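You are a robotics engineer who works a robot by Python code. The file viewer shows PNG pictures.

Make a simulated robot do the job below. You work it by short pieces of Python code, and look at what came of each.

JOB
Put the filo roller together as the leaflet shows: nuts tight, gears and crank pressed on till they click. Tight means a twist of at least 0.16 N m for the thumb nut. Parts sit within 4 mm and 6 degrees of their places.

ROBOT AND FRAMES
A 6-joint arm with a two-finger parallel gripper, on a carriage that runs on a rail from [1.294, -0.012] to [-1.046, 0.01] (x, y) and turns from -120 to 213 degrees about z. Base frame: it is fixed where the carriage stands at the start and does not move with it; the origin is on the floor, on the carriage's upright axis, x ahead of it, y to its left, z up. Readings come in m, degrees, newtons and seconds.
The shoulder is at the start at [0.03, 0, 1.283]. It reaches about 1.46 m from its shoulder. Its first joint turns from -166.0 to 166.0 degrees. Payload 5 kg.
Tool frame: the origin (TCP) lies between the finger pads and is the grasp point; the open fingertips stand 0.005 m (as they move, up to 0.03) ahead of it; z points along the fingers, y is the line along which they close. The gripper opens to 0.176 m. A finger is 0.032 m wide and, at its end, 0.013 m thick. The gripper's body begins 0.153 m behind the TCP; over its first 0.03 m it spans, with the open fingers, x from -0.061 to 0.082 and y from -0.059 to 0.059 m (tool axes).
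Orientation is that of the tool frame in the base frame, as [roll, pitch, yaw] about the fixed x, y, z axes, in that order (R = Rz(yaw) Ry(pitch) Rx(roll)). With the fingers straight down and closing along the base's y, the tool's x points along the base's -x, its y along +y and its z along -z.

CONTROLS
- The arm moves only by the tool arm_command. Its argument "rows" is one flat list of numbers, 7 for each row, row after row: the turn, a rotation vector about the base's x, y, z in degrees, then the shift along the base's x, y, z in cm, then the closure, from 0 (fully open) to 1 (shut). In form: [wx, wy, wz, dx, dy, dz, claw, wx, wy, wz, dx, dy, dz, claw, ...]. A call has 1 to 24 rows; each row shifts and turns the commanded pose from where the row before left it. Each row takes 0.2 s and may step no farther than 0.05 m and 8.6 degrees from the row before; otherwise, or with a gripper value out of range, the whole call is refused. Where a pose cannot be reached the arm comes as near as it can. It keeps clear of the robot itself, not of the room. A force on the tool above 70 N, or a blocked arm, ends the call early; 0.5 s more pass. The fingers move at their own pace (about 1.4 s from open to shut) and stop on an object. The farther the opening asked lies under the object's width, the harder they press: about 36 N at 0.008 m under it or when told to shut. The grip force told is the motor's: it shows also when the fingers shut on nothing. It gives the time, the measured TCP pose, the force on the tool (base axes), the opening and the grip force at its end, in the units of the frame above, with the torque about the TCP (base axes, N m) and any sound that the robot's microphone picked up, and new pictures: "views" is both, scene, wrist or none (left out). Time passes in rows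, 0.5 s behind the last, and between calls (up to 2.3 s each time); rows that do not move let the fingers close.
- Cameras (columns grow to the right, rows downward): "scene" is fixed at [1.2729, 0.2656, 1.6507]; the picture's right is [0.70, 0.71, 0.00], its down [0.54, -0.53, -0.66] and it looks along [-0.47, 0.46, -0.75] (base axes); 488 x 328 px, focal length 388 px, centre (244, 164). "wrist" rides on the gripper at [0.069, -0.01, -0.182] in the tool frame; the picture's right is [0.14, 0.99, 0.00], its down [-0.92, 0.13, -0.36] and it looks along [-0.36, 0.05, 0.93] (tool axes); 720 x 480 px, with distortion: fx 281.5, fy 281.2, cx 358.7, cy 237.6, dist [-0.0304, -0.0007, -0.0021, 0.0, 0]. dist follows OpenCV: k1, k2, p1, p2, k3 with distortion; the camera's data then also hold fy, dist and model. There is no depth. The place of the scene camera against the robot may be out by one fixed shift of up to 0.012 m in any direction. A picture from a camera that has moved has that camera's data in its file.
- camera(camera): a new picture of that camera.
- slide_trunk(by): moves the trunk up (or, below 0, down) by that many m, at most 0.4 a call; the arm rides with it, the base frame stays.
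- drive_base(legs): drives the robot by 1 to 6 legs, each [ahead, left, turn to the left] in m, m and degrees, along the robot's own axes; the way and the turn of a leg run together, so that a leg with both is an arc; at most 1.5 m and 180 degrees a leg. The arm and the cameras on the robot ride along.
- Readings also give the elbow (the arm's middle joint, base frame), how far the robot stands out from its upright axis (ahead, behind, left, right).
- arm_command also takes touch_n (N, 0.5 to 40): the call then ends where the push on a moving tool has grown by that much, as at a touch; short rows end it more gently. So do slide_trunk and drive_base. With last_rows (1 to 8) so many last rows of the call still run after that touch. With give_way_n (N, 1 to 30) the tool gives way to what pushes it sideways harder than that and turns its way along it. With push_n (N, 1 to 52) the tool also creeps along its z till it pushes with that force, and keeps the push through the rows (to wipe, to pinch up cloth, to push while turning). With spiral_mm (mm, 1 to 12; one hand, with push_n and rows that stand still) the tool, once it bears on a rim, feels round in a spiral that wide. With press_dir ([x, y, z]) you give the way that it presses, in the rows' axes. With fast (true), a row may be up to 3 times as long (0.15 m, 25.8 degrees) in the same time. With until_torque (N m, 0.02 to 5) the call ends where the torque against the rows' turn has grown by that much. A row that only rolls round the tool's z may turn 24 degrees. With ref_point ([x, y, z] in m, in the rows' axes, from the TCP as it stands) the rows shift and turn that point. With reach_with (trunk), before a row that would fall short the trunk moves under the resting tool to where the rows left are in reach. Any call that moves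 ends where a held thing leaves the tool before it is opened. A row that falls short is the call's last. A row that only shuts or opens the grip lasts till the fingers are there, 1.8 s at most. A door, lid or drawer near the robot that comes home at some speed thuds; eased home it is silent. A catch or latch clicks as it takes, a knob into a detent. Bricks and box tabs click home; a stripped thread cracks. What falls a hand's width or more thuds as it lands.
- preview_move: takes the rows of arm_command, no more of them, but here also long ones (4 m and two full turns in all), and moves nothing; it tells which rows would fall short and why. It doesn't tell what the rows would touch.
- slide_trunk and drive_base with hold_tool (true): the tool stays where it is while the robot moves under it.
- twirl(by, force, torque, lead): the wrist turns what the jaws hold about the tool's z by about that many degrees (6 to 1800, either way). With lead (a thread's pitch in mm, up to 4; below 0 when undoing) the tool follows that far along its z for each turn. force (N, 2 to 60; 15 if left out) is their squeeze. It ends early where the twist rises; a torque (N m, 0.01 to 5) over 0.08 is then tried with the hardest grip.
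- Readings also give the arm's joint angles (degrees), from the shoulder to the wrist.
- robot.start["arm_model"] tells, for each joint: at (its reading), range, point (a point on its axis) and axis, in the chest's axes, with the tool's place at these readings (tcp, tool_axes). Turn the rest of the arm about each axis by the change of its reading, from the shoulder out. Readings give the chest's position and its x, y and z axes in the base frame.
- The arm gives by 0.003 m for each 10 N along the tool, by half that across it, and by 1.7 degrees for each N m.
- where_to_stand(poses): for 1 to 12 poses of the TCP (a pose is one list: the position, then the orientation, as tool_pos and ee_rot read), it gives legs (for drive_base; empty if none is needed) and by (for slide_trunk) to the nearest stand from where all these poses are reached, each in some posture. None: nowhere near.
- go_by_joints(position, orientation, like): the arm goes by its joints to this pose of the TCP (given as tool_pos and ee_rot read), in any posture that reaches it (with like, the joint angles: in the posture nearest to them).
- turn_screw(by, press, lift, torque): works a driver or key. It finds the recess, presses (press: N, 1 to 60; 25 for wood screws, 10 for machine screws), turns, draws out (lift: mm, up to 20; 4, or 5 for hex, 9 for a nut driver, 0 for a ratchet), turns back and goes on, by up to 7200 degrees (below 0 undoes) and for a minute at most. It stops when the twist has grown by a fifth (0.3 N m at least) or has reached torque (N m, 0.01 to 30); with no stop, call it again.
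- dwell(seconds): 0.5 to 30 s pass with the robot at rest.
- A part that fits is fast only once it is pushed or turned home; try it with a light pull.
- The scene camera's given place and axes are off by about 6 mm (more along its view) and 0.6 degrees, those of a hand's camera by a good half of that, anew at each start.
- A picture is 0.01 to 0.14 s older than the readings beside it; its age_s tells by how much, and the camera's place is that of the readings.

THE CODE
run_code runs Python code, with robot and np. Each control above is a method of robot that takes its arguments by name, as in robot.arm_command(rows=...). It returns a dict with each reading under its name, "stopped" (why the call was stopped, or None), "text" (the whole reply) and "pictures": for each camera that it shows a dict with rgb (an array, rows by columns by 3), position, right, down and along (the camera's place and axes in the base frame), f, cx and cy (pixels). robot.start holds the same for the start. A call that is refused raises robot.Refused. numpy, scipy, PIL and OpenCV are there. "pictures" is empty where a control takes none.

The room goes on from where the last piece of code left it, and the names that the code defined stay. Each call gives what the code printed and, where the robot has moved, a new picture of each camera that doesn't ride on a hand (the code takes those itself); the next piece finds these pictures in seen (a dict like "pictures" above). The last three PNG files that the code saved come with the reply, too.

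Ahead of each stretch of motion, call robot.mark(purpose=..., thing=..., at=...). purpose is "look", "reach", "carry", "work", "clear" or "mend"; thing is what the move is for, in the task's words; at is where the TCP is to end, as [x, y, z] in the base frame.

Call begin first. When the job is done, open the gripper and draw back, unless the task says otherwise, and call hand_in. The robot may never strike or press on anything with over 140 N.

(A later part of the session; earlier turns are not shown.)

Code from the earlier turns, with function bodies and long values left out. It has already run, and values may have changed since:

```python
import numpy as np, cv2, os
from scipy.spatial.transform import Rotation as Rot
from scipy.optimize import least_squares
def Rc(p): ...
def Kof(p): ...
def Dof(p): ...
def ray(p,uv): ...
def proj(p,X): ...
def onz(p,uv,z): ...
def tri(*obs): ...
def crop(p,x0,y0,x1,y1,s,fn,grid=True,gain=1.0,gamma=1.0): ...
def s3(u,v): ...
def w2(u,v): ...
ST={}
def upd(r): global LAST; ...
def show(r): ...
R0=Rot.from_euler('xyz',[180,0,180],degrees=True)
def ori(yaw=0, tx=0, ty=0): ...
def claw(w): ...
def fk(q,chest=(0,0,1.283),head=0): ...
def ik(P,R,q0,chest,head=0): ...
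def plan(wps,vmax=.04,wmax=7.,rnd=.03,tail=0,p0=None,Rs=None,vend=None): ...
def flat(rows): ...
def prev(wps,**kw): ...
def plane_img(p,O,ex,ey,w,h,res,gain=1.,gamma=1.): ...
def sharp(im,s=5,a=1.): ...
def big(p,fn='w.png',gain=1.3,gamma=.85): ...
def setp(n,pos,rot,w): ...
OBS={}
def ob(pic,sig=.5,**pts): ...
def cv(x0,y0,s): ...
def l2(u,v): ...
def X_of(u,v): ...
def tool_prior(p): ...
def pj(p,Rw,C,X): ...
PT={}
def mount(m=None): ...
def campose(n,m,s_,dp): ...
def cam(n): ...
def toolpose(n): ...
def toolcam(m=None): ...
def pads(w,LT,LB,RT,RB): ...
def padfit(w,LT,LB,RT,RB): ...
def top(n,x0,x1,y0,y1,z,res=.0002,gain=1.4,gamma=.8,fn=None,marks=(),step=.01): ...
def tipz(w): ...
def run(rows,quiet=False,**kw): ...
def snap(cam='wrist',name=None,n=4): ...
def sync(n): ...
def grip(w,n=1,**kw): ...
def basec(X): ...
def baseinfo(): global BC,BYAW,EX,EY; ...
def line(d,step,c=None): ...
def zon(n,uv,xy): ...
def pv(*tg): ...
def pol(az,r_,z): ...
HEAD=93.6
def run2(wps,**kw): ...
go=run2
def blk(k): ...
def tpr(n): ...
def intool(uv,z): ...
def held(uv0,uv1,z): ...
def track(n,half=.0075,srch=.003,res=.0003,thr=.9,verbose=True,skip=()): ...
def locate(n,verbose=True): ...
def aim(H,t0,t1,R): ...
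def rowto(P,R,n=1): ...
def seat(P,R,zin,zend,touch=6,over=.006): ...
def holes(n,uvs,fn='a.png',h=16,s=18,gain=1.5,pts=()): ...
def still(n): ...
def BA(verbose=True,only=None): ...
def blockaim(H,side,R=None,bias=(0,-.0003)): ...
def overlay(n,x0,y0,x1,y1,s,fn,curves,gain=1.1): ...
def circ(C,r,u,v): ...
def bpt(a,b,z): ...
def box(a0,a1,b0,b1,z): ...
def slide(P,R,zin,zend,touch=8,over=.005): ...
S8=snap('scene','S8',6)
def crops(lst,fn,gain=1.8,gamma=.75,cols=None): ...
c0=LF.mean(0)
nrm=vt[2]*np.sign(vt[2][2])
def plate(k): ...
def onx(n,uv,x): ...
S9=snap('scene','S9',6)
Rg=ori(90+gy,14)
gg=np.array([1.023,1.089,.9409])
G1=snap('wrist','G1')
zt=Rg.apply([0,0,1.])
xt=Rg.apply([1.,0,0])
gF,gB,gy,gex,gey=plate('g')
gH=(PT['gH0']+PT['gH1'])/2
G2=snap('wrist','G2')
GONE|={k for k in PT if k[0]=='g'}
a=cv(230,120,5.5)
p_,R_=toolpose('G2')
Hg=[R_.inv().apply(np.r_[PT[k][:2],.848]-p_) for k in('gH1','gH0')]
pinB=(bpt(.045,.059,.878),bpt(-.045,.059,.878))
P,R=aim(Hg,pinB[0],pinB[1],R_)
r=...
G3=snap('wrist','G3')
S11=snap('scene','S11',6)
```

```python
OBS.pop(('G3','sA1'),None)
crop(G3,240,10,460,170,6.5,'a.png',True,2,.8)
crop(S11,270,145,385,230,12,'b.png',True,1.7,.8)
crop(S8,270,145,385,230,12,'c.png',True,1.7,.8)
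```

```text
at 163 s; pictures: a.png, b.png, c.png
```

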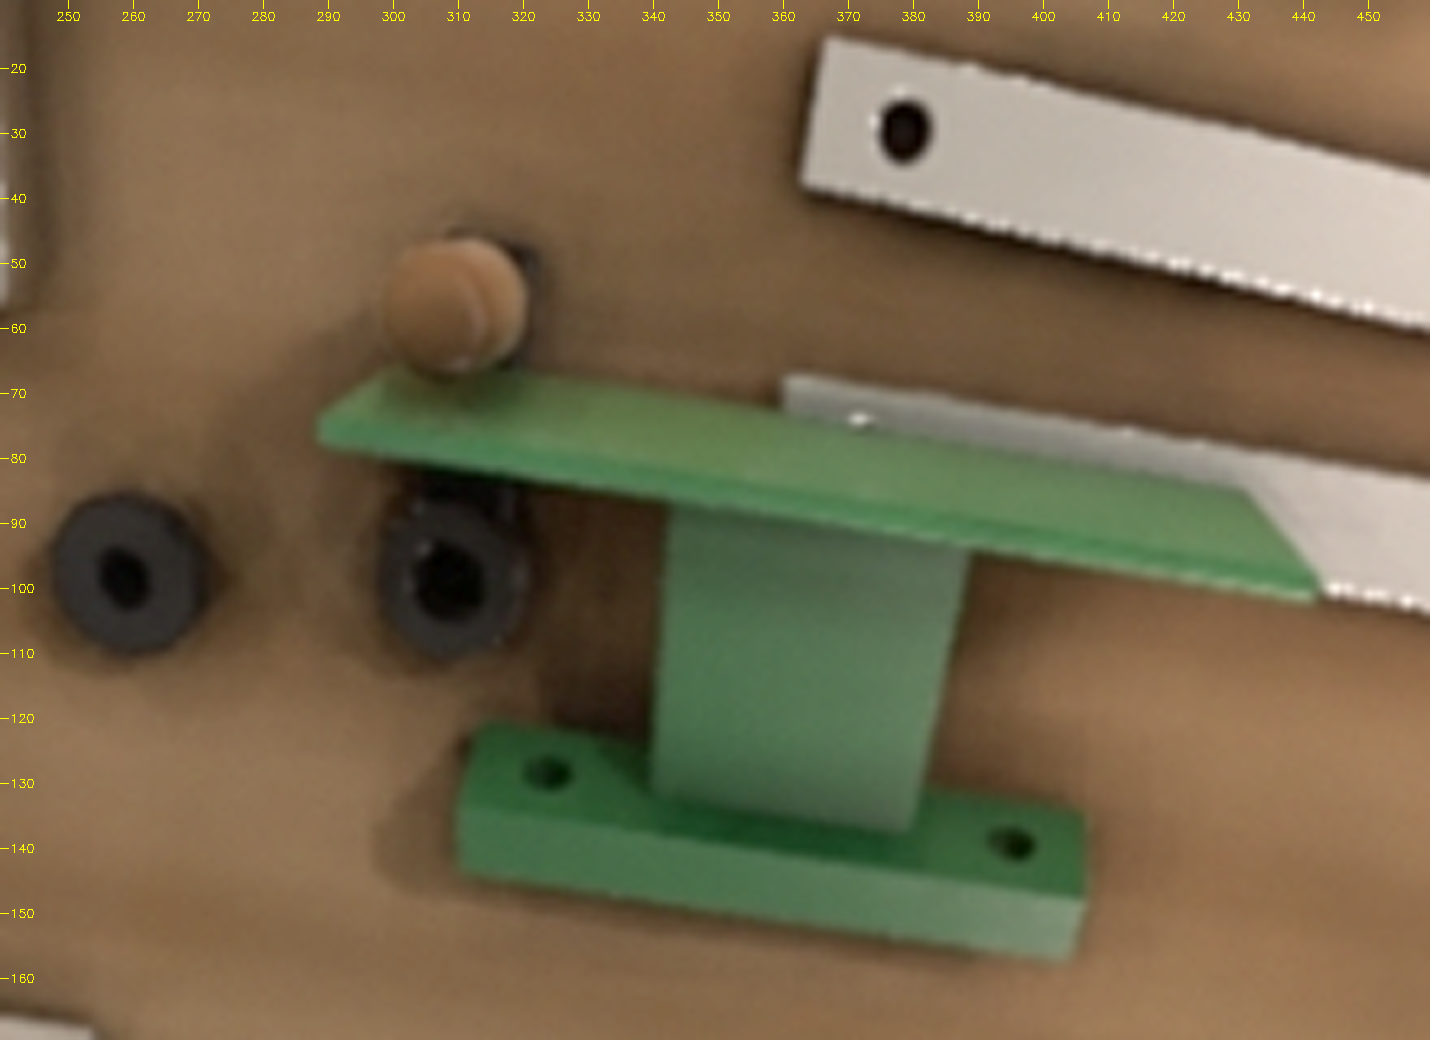

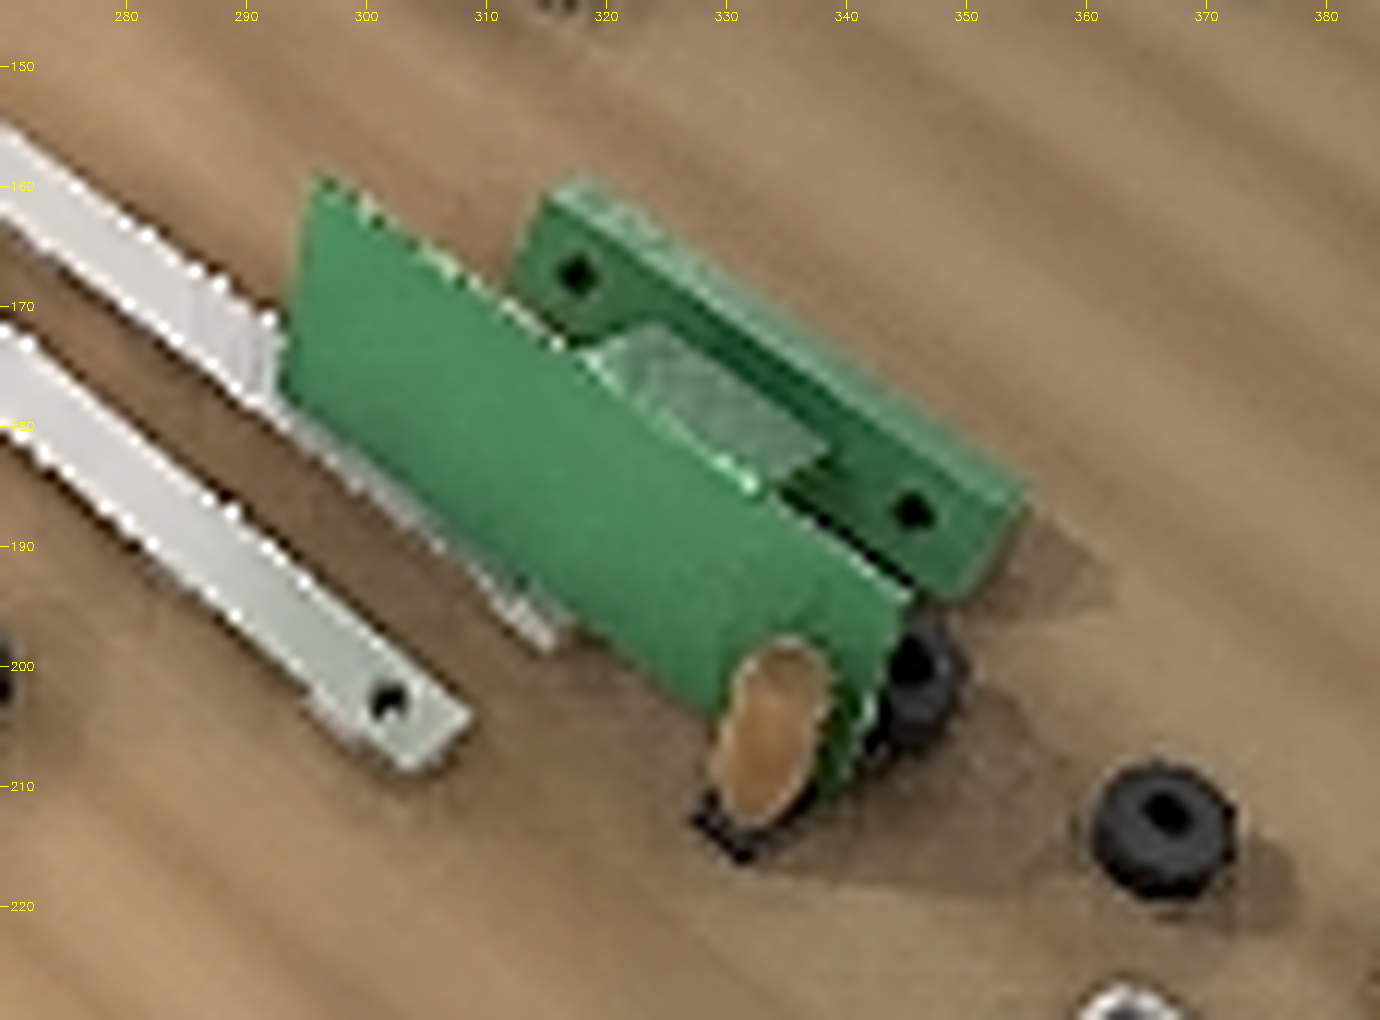

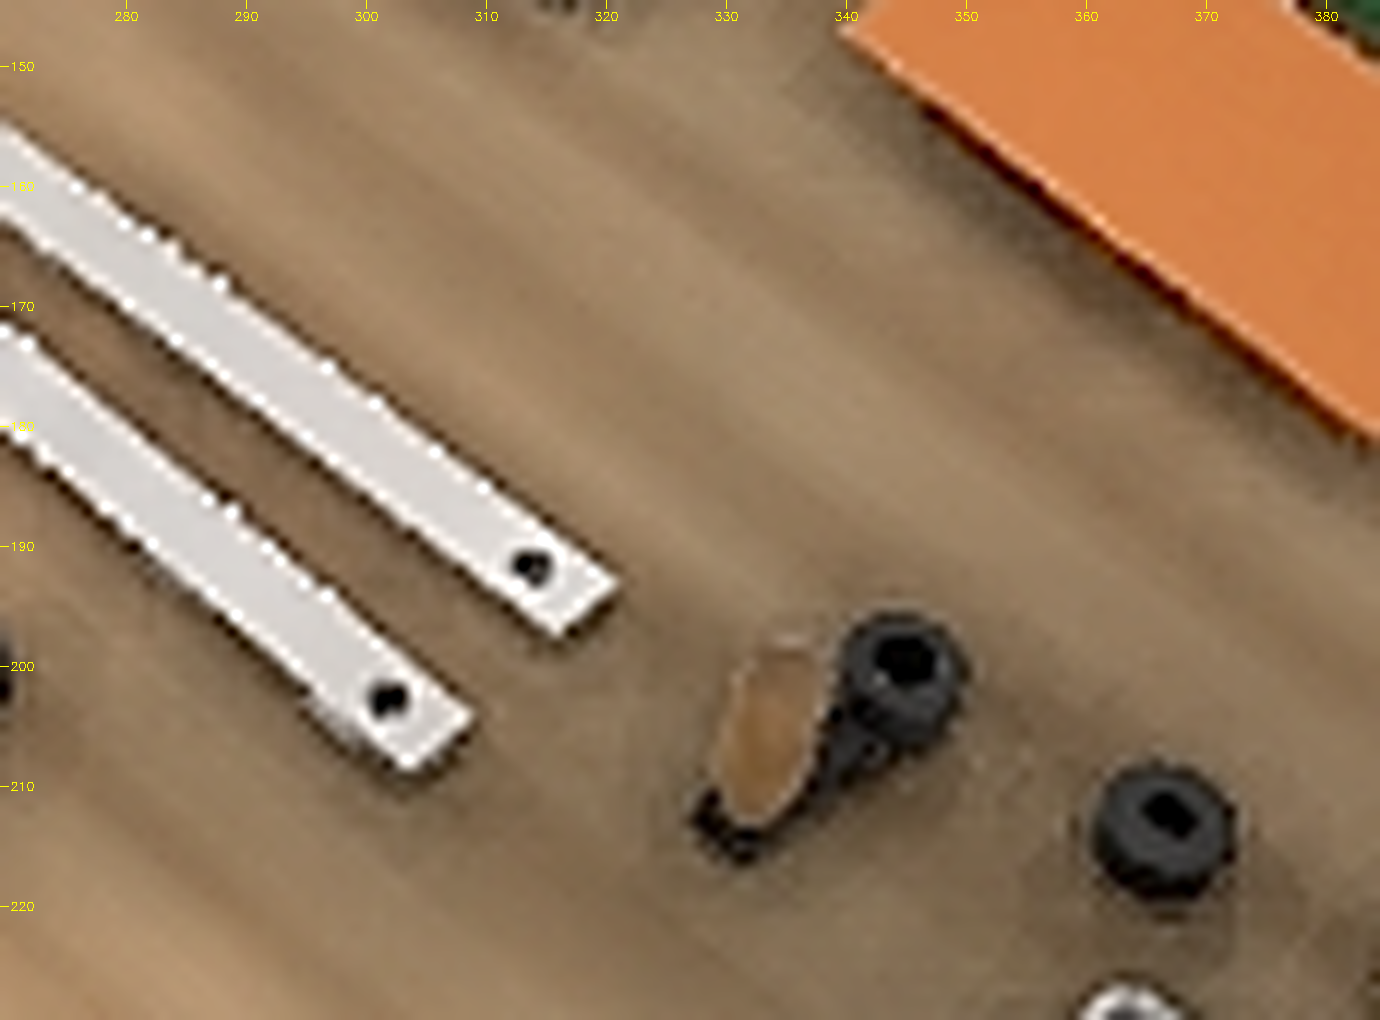

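```python
GM={'FL':(-75,-34.1,70.4),'FR':(75,-34.1,70.4),'BL':(-75,30,93.7),'BR':(75,30,93.7),'HL':(-45,0,15.5),'HR':(45,0,15.5),'tFR':(60,-12.5,15.5),'tFL':(-60,-12.5,15.5),'tBR':(60,12.5,15.5),'tBL':(-60,12.5,15.5),'bBR':(60,12.5,0),'bBL':(-60,12.5,0),'bFR':(60,-12.5,0),'bFL':(-60,-12.5,0)}
GM={k:np.array(v)/1e3 for k,v in GM.items()}
def fitbody(M,obs,x0,camf=cam):
    def f(x):
        R_=Rot.from_rotvec(x[3:]);return np.concatenate([(proj(camf(n),x[:3]+R_.apply(M[k]))-np.array(uv)) for n,k,uv in obs])
    s_=least_squares(f,x0,x_scale=[.001]*3+[.01]*3,loss='soft_l1',f_scale=.7);print('res',np.abs(s_.fun).reshape(-1,2).max(1).round(1));return s_.x[:3],Rot.from_rotvec(s_.x[3:])
GONE|={'sB0','sB1'}
for k in('sB0','sB1'): OBS.pop(('G3',k),None)
a=cv(240,10,6.5);b=cv(270,145,12)
ob('G3',.5,sA1=a(904,130),nutD=a(125,577),crank=a(449,580),sA0=w2(1088,139));locate('G3')
obs=[('G3',k,a(*uv)) for k,uv in dict(FL=(1243,489),BR=(318,418),BL=(1322,584),tFR=(478,724),tFL=(1088,817),tBR=(457,798),tBL=(1085,896),bBR=(459,871),bBL=(1071,962),HR=(547,772),HL=(1011,843)).items()]
obs+=[('S11',k,b(*uv)) for k,uv in dict(BL=(317,172),FL=(277,388),BR=(912,597),HL=(576,274),HR=(912,511)).items()]
gp,gR=fitbody(GM,obs,np.r_[.99,.87,.86,1.2,0,0]);print((gp*1e3).round(1),gR.as_euler('xyz',degrees=True).round(2))
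for k in GM: print(k,((gp+gR.apply(GM[k]))*1e3).round(1))
# post: back face corners lie near part y=+5
for uv in(a(652,793),a(913,832),a(668,503),a(972,548)):
    o,d=ray(cam('G3'),uv);o=gR.inv().apply(o-gp);d=gR.inv().apply(d);print('post',[((o+d*(y-o[1])/d[1])*1e3).round(1) for y in(.003,.006)],((o+d*(.0155-o[2])/d[2])*1e3).round(1))
```

```text
G3 marks {'nutD': 0.2, 'sA1': 0.4, 'crank': 0.6, 'sA0': 1.4} dp [ 1.1 -0.  -0.2]
G3 tool [ 973.6  868.2 1064.9] [89.77 14.98  0.16]
res [1.2 0.4 0.3 0.6 0.6 0.8 0.4 0.2 0.6 0.1 0.  0.6 0.4 0.8 0.2 0.2]
[981.2 866.2 861.5] [68.1  -0.17 -0.58]
FL [905.4 788.9 855.9]
FR [1055.4  787.4  856.3]
BL [905.2 791.2 924.1]
BR [1055.2  789.7  924.5]
HL [936.  852.3 867.1]
HR [1026.   851.4  867.4]
tFR [1041.   846.5  855.9]
tFL [921.  847.8 855.5]
tBR [1041.   855.9  879. ]
tBL [921.  857.1 878.7]
bBR [1041.2  870.2  873.3]
bBL [921.2 871.5 872.9]
bFR [1041.1  860.9  850.1]
bFL [921.1 862.1 849.7]
post [array([24.4,  3. , 16.8]), array([24.2,  6. , 19.1])] [24.5  1.3 15.5]
post [array([-25.7,   3. ,  16.9]), array([-25.4,   6. ,  19.3])] [-25.9   1.2  15.5]
post [array([25.2,  3. , 73.7]), array([25. ,  6. , 75.4])] [ 32.7 -96.4  15.5]
post [array([-25.2,   3. ,  74.3]), array([-24.9,   6. ,  76. ])] [-35.1 -97.8  15.5]
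at 163 s; pictures: none, as the robot has not moved
```

```python
aa=35.;hh=.040;ov=.014
Rpart=ori(90,-(90-aa))                       # tool in the part's (upright) frame
zt=Rpart.apply([0,0,1.]);Ppart=np.array([-.0002,0,hh])+zt*(ov-tipz(.05))
gP=gp+gR.apply(Ppart);gRt=gR*Rpart;print(gP,(gRt*R0.inv()).as_euler('zxy',degrees=True))
Rb=Rot.from_euler('z',BYAW,degrees=True);seatP=bpt(0,.059,.8645)+Rb.apply(Ppart);seatR=Rb*Rpart
ch=np.array(LAST['chest position'])
for P_,R_ in((gP,gRt),(seatP,seatR),(seatP+[0,.025,.09],seatR)):
    q,e=ik(P_,R_,LAST['joint angles'],ch,HEAD);pts=fk(q,ch,HEAD)[2];print(P_.round(3),q,e,'wrist',pts[5].round(3),'to leaflet',np.dot(pts[5]-c0,nrm).round(3),'elbow',pts[3].round(2))
print(pv((gP,gRt),(gP+[0,0,.08],gRt),(seatP+[.05,.03,.11],seatR),(seatP,seatR)))
crop(S9,120,0,280,150,8,'a.png',True,1.4,.8)
```

```text
[0.98045335 0.82545985 0.89199424] [89.40262416 13.09629207 -0.30349154]
[0.98  0.825 0.892] [ 13.5  42.2   0.  108.6   6.9  16.4 -15.8] 0.0 wrist [0.978 0.75  1.216] to leaflet 0.332 elbow [0.93 0.48 1.6 ]
[0.748 0.701 0.914] [-2.7 62.8  0.  73.1  4.9 98.9  4.2] 0.0 wrist [0.746 0.974 1.104] to leaflet 0.084 elbow [0.79 0.62 1.41]
[0.748 0.726 1.004] [ -2.6  59.4   0.   68.1   4.9 107.3   4.8] 0.0 wrist [0.745 0.999 1.195] to leaflet 0.109 elbow [0.79 0.6  1.45]
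every row is in reach
at 163 s; pictures: scene, a.png
```

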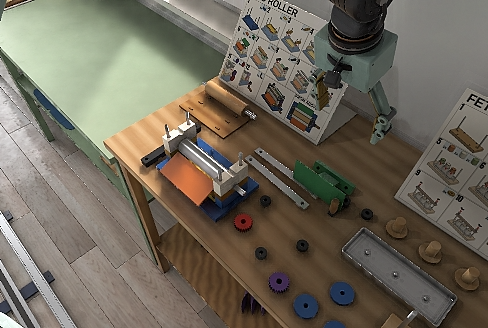

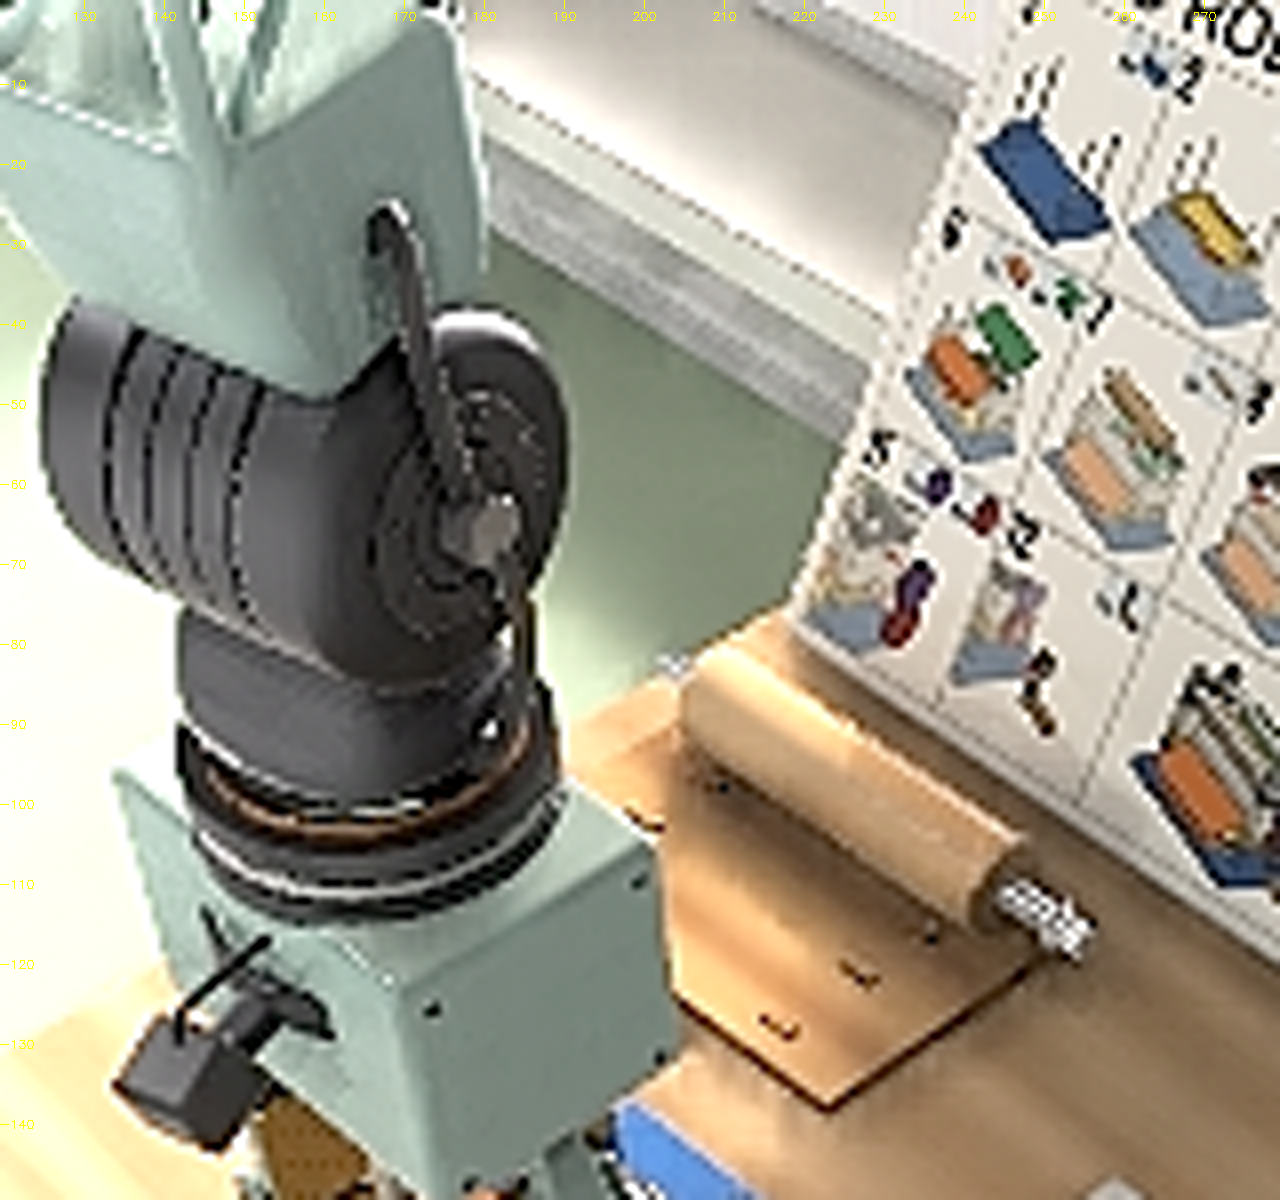

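```python
sync('G3');ST['claw']=claw(.135)
zt=gRt.apply([0,0,1.]);hv=gP-zt*.05
robot.mark(purpose='mend',thing='green table',at=list(gP))
r=go([(gP-zt*.11+[0,.005,0],gRt,claw(.064)),(hv,None,claw(.061))],vmax=.03,vend=.25)
G4=snap('wrist','G4');track('G4');big(G4,gain=1.7)
def gmodel(p_,R_):
    L=[['FL','FR','BR','BL','FL'],['tFL','tFR','tBR','tBL','tFL'],['tBL','bBL','bBR','tBR']]
    return [(np.array([p_+R_.apply(GM[k]) for k in l]),(255,0,0)) for l in L]+[(p_+R_.apply(np.array([[-.025,.002,.075],[-.025,.002,.0155],[.025,.002,.0155],[.025,.002,.075]])),(255,255,0))]
overlay('G4',240,110,500,300,5.5,'a.png',gmodel(gp,gR),gain=1.8)
```

```text
t 165.6 stop None pos [0.9794, 0.8151, 0.9407] rot [-179.7, 13.1, -90.3] F [0.0, 0.5, -0.2] T [-0.01, 0.0, 0.0] w 0.0609 g 0.0 J [13.4, 38.1, 0.0, 109.1, 5.3, 19.9, -14.2]
   | joints allow a turn about the tool's z of: [180.0, -160.0]
   reading-plan mm [-0.8  1.   0. ] deg [ 0.   -0.12  0.21] est [980.  814.4 940.7]
G4 marks {'sA0': 0.5, 'sA1': 0.2, 'nutD': 0.3} dp [-0.2 -0.3 -0.2]
G4 tool [979.7 815.4 941.1] [89.49 13.08 -0.39]
at 166 s; pictures: scene, w.png, a.png
```

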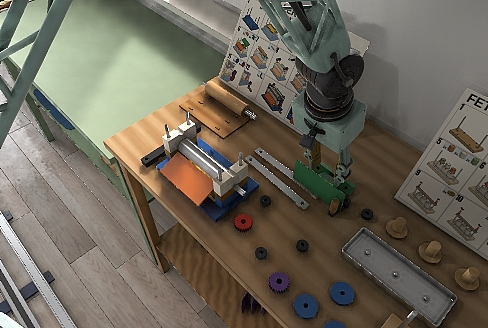

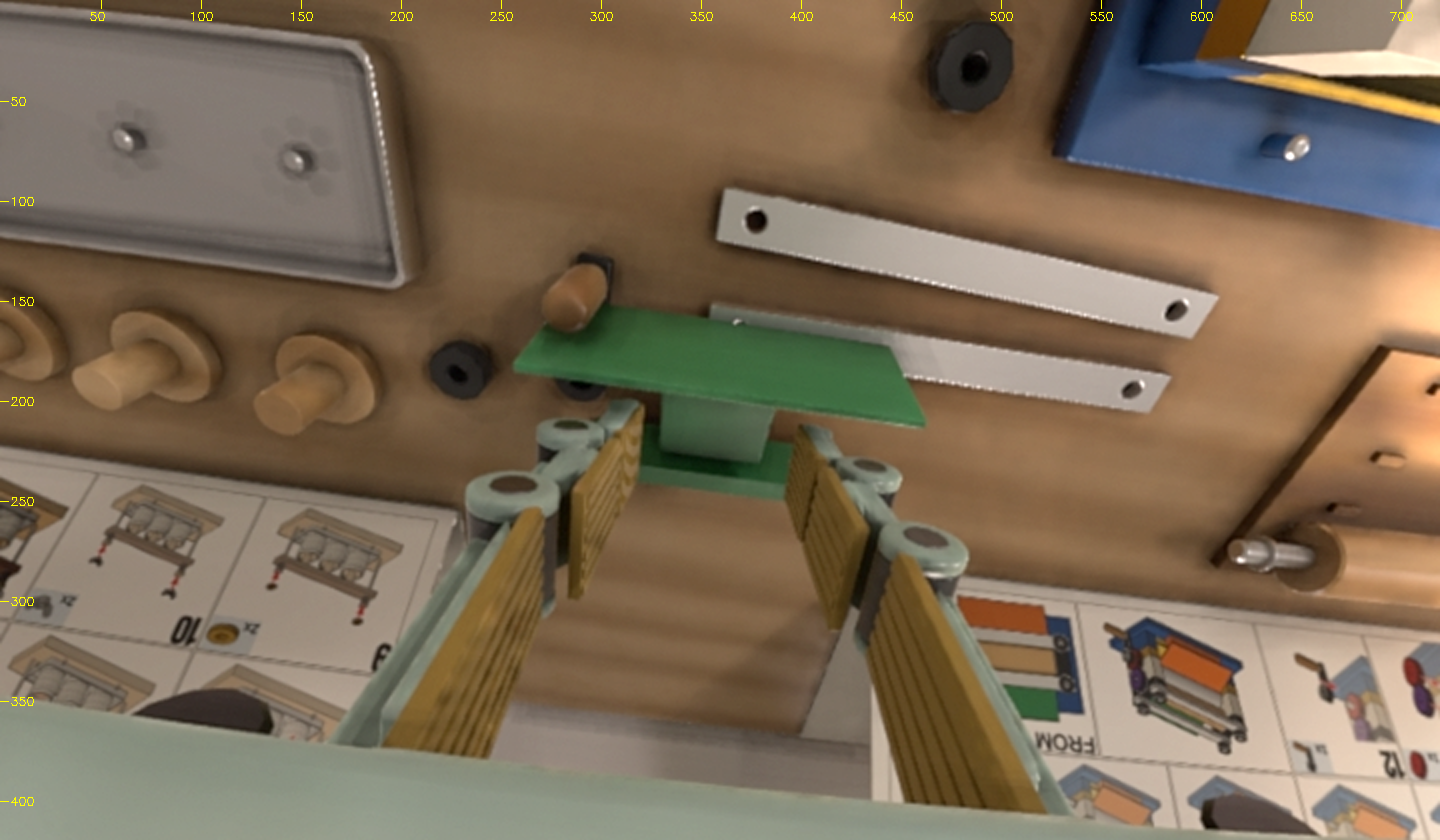

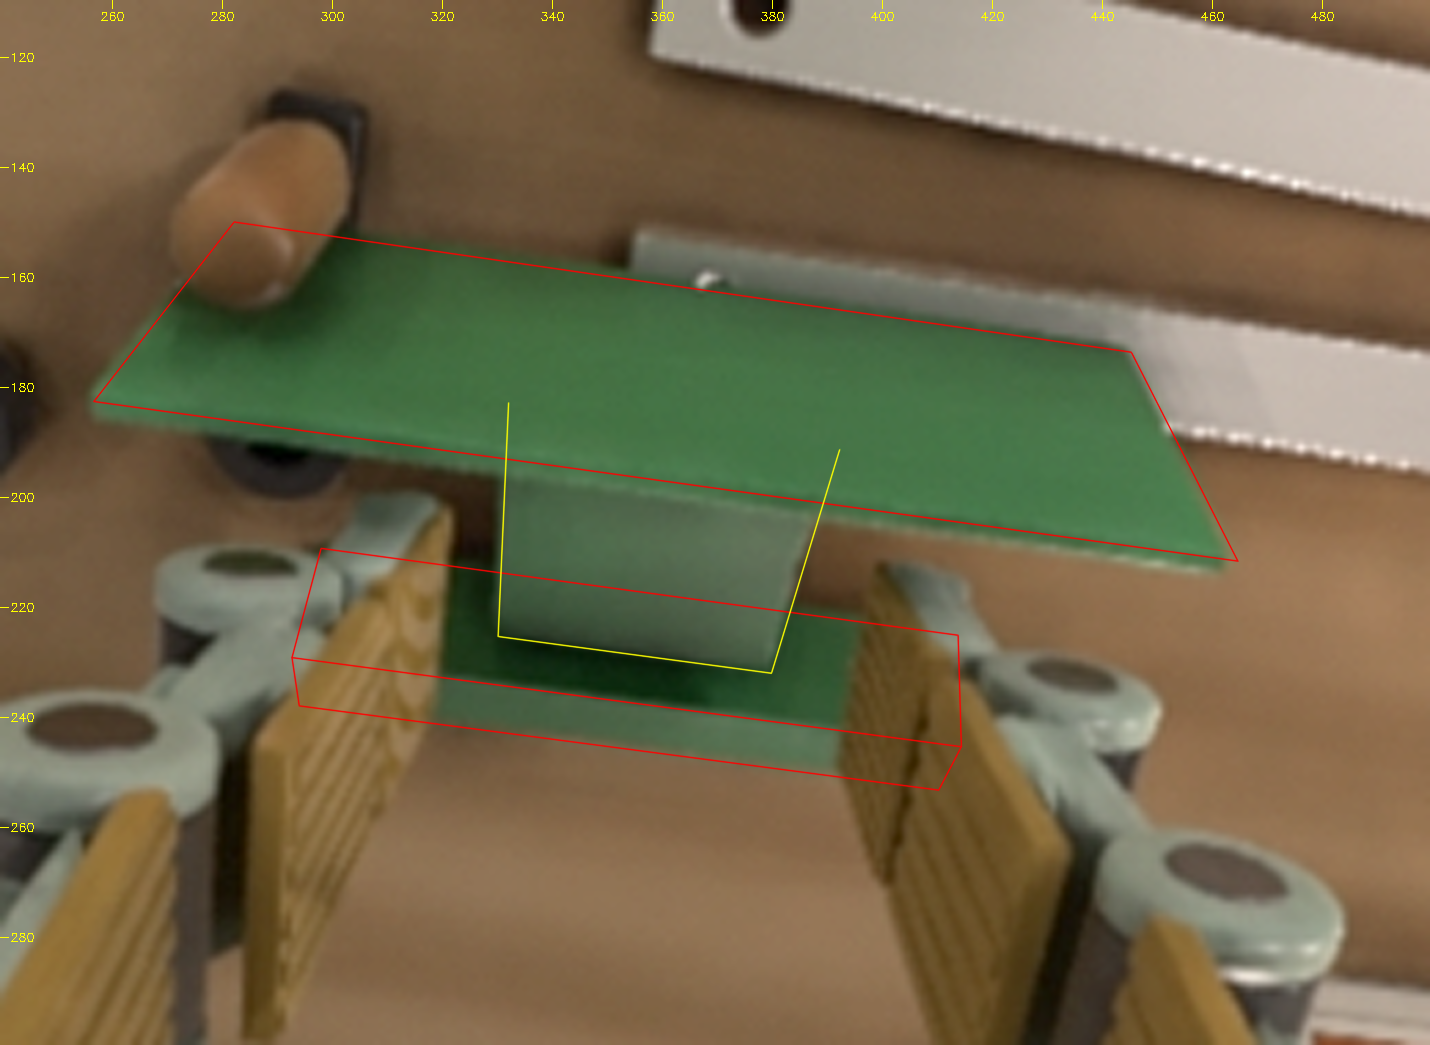

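```python
sync('G4')
tg=gP+[.0004,0,0]
r=go([(tg,gRt,claw(.059))],vmax=.005,vend=.6,touch_n=5)
assert not r['stopped']
r=grip(.0435)
G5=snap('wrist','G5');track('G5')
r=run(line([0,.001,.008],.004)+still(5))
G6=snap('wrist','G6');track('G6')
crops([(n,230,130,500,300,2.8) for n in('G5','G6')],'a.png',gain=1.8,gamma=.8)
```

```text
t 169.0 stop None pos [0.9806, 0.8262, 0.8933] rot [-179.3, 13.3, -90.9] F [0.1, 0.2, 0.5] T [-0.03, 0.0, 0.01] w 0.0591 g 0.1 J [13.2, 42.1, 0.0, 108.6, 4.9, 16.2, -13.3]
   | joints allow a turn about the tool's z of: [190.0, -160.0]
   reading-plan mm [-0.3  0.7  1.3] deg [ 0.19 -0.52 -0.48] est [980.8 825.6 892.3]
t 170.1 stop None pos [0.9807, 0.8262, 0.8937] rot [-179.6, 13.0, -90.9] F [-0.6, -0.6, 5.8] T [-0.02, -0.26, -0.07] w 0.0499 g 20.8 J [13.3, 42.2, 0.0, 108.4, 5.6, 16.5, -14.1]
   | mean force: [0.12, -0.01, 0.64]
   | joints allow a turn about the tool's z of: [190.0, -160.0]
   reading-plan mm [-0.1  0.6  1.4] deg [-0.15 -0.09 -0.29] est [980.8 825.8 892.7]
G5 marks {'sA0': 0.5, 'sA1': 0.2, 'nutD': 0.3} dp [-0.  -0.2 -0.3]
G5 tool [980.9 825.8 892. ] [89.12 13.03 -0.51]
t 171.7 stop None pos [0.9815, 0.8255, 0.901] rot [-180.0, 13.1, -91.0] F [0.1, 0.1, -1.8] T [0.02, 0.02, 0.0] w 0.0499 g 20.6 J [13.4, 41.6, 0.0, 108.5, 6.6, 17.0, -15.1]
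   | mean force: [-0.01, -0.07, -0.94]
   | joints allow a turn about the tool's z of: [190.0, -160.0]
   reading-plan mm [ 0.7 -1.3  0.3] deg [-0.01  0.32 -0.23] est [981.  826.5 900.7]
G6 marks {'sA0': 0.6, 'sA1': 0.5, 'nutD': 0.6} dp [-0.3 -1.1 -0.6]
G6 tool [981.1 825.2 899.6] [89.07 13.1  -0.38]
at 172 s; pictures: scene, a.png
```

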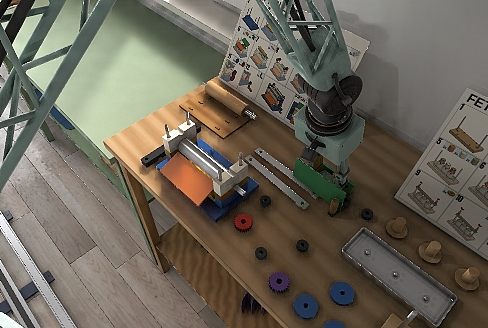

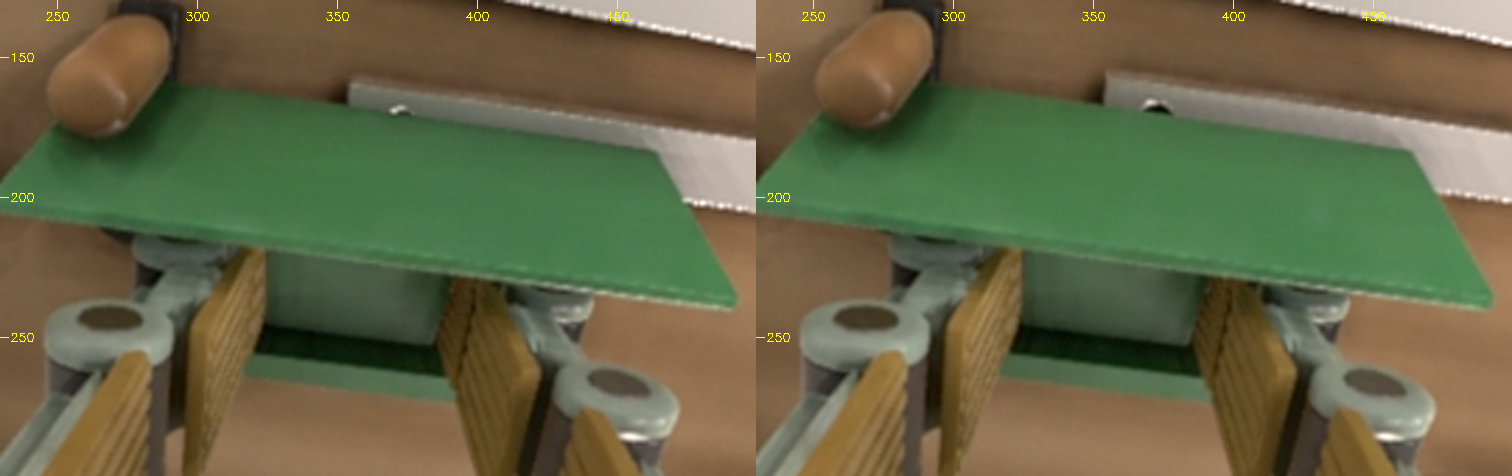

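```python
sync('G6')
robot.mark(purpose='carry',thing='green table',at=list(seatP))
hv=seatP+[0,0,.027]
r=go([([.980,.828,.925],None,None),([.90,.80,.98],ori(90,-5),None),([.785,.733,.995],seatR,None),([hv[0],hv[1]+.008,.975],None,None),(hv,None,None)],vmax=.022,wmax=6,rnd=.025,vend=.25)
G7=snap('wrist','G7');track('G7');big(G7,gain=1.3)
S12=snap('scene','S12',6);crop(S12,160,80,300,210,9,'b.png',True,1.3,.8)
```

```text
t 176.4 stop None pos [0.7479, 0.7033, 0.9411] rot [179.9, -55.2, -89.4] F [0.3, -0.2, -0.6] T [0.01, 0.0, -0.01] w 0.0499 g 20.7 J [-2.8, 61.3, 0.0, 72.9, 4.9, 100.9, 4.2]
   | joints allow a turn about the tool's z of: [160.0, -170.0]
   reading-plan mm [0.2 1.8 0.4] deg [-0.2   0.06  0.09] est [747.7 701.9 940.8]
G7 marks {'sA0': 0.7, 'cB0': 0.3, 'cB1': 0.5, 'sA1': 1.1} dp [ 0.2  1.2 -0.7]
G7 tool [747.7 704.2 939.9] [ 90.8  -55.08  -0.6 ]
at 176 s; pictures: scene, w.png, b.png
```

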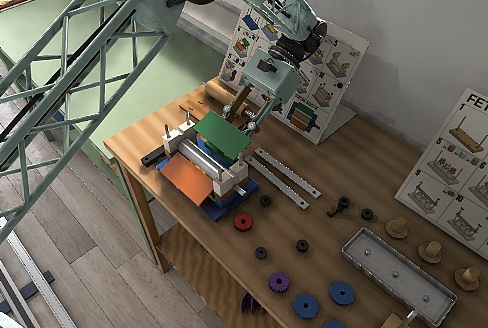

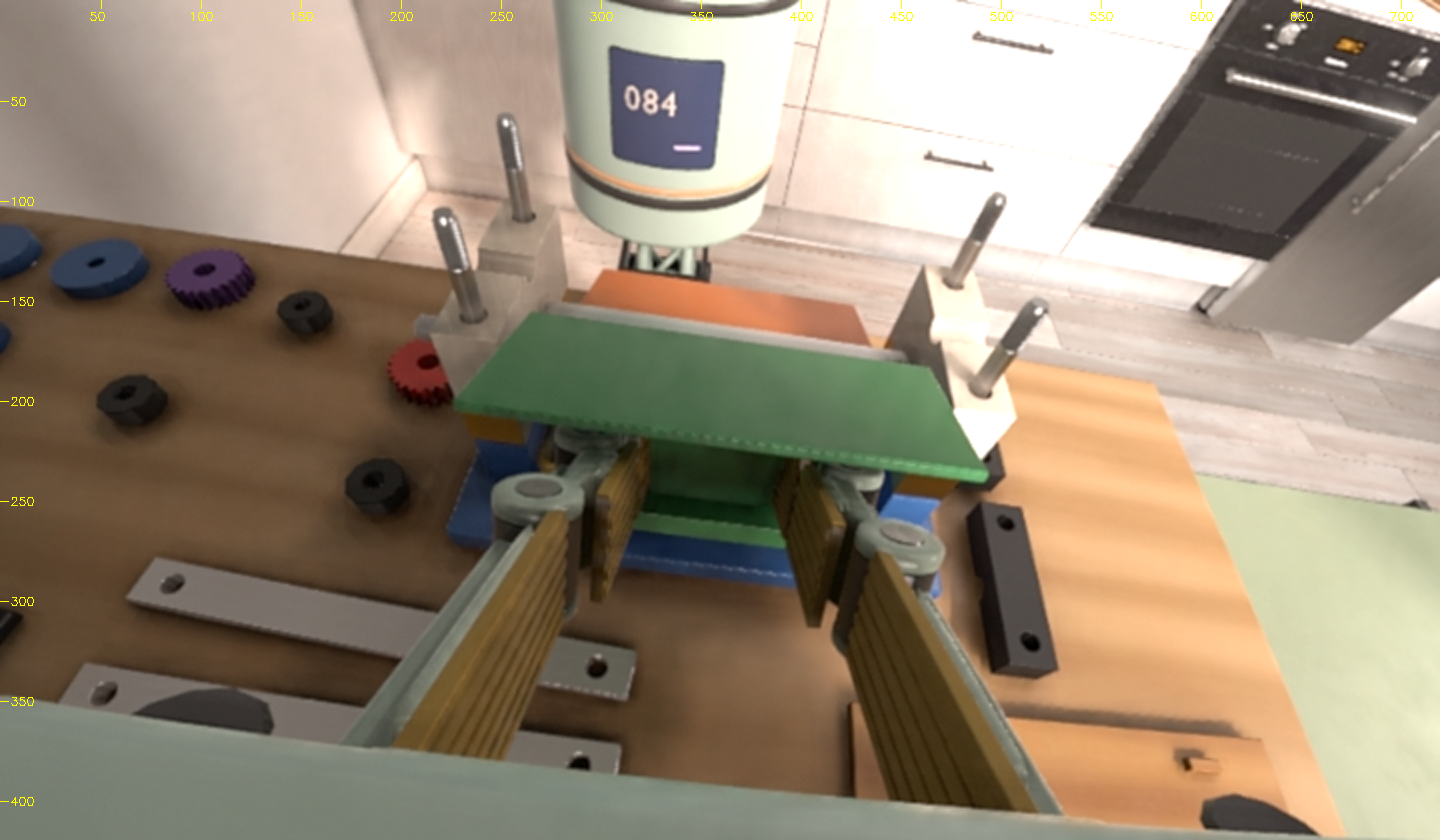

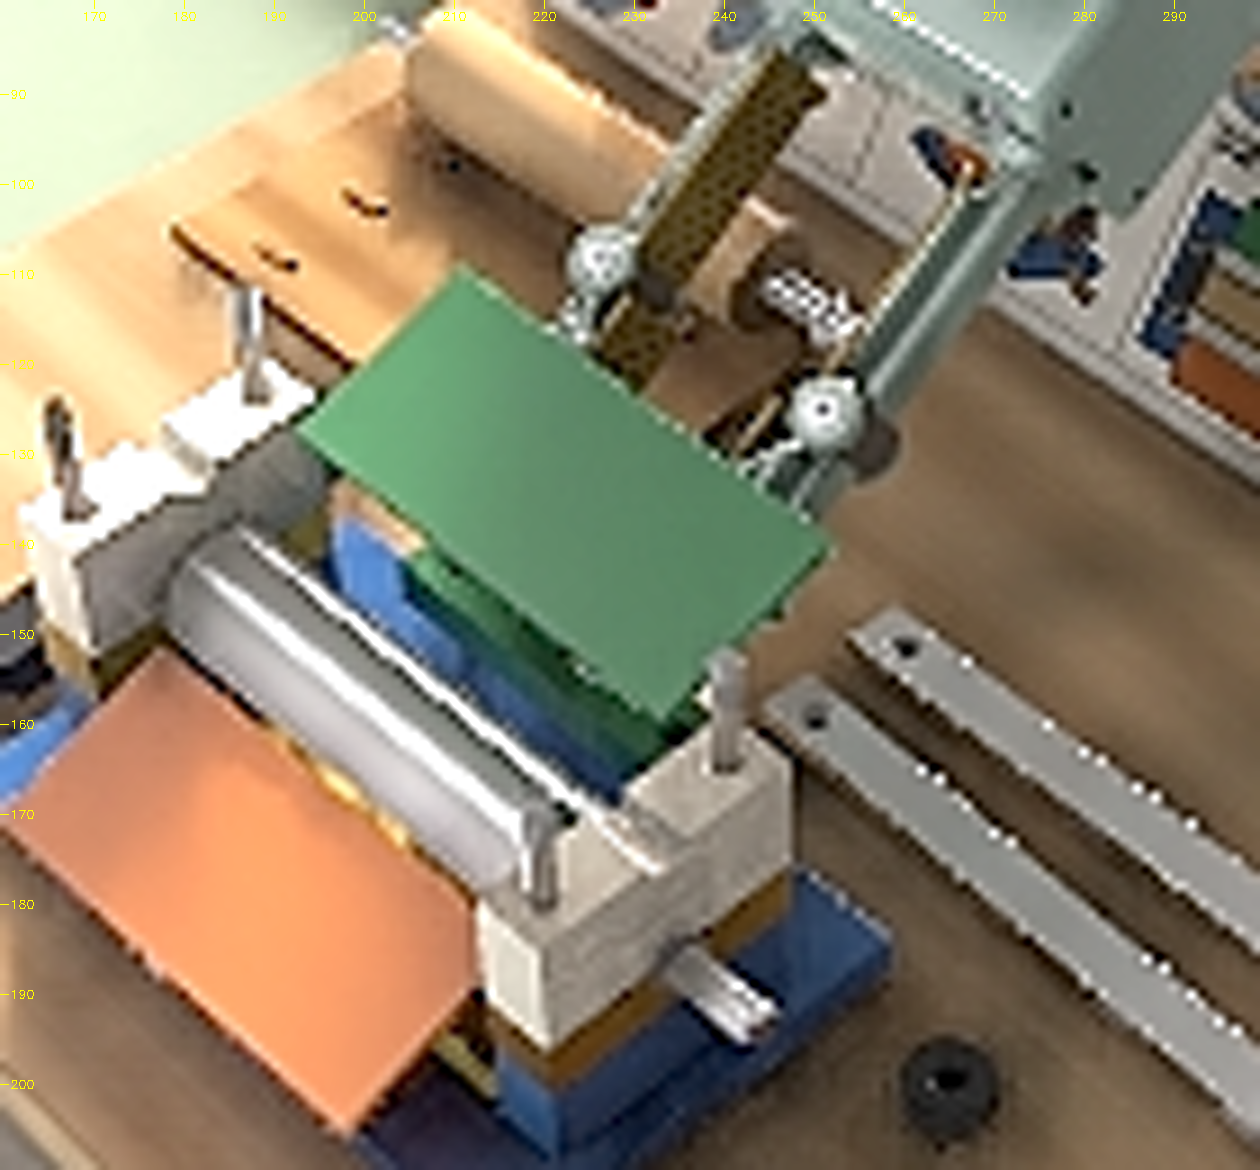

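```python
crop(G7,190,45,400,290,5.5,'a.png',True,1.3,.8)
crop(G7,370,85,560,345,5,'b.png',True,1.2,.8)
crop(G7,40,110,320,395,4.5,'c.png',True,1.7,.8)
```

```text
at 176 s; pictures: a.png, b.png, c.png
```

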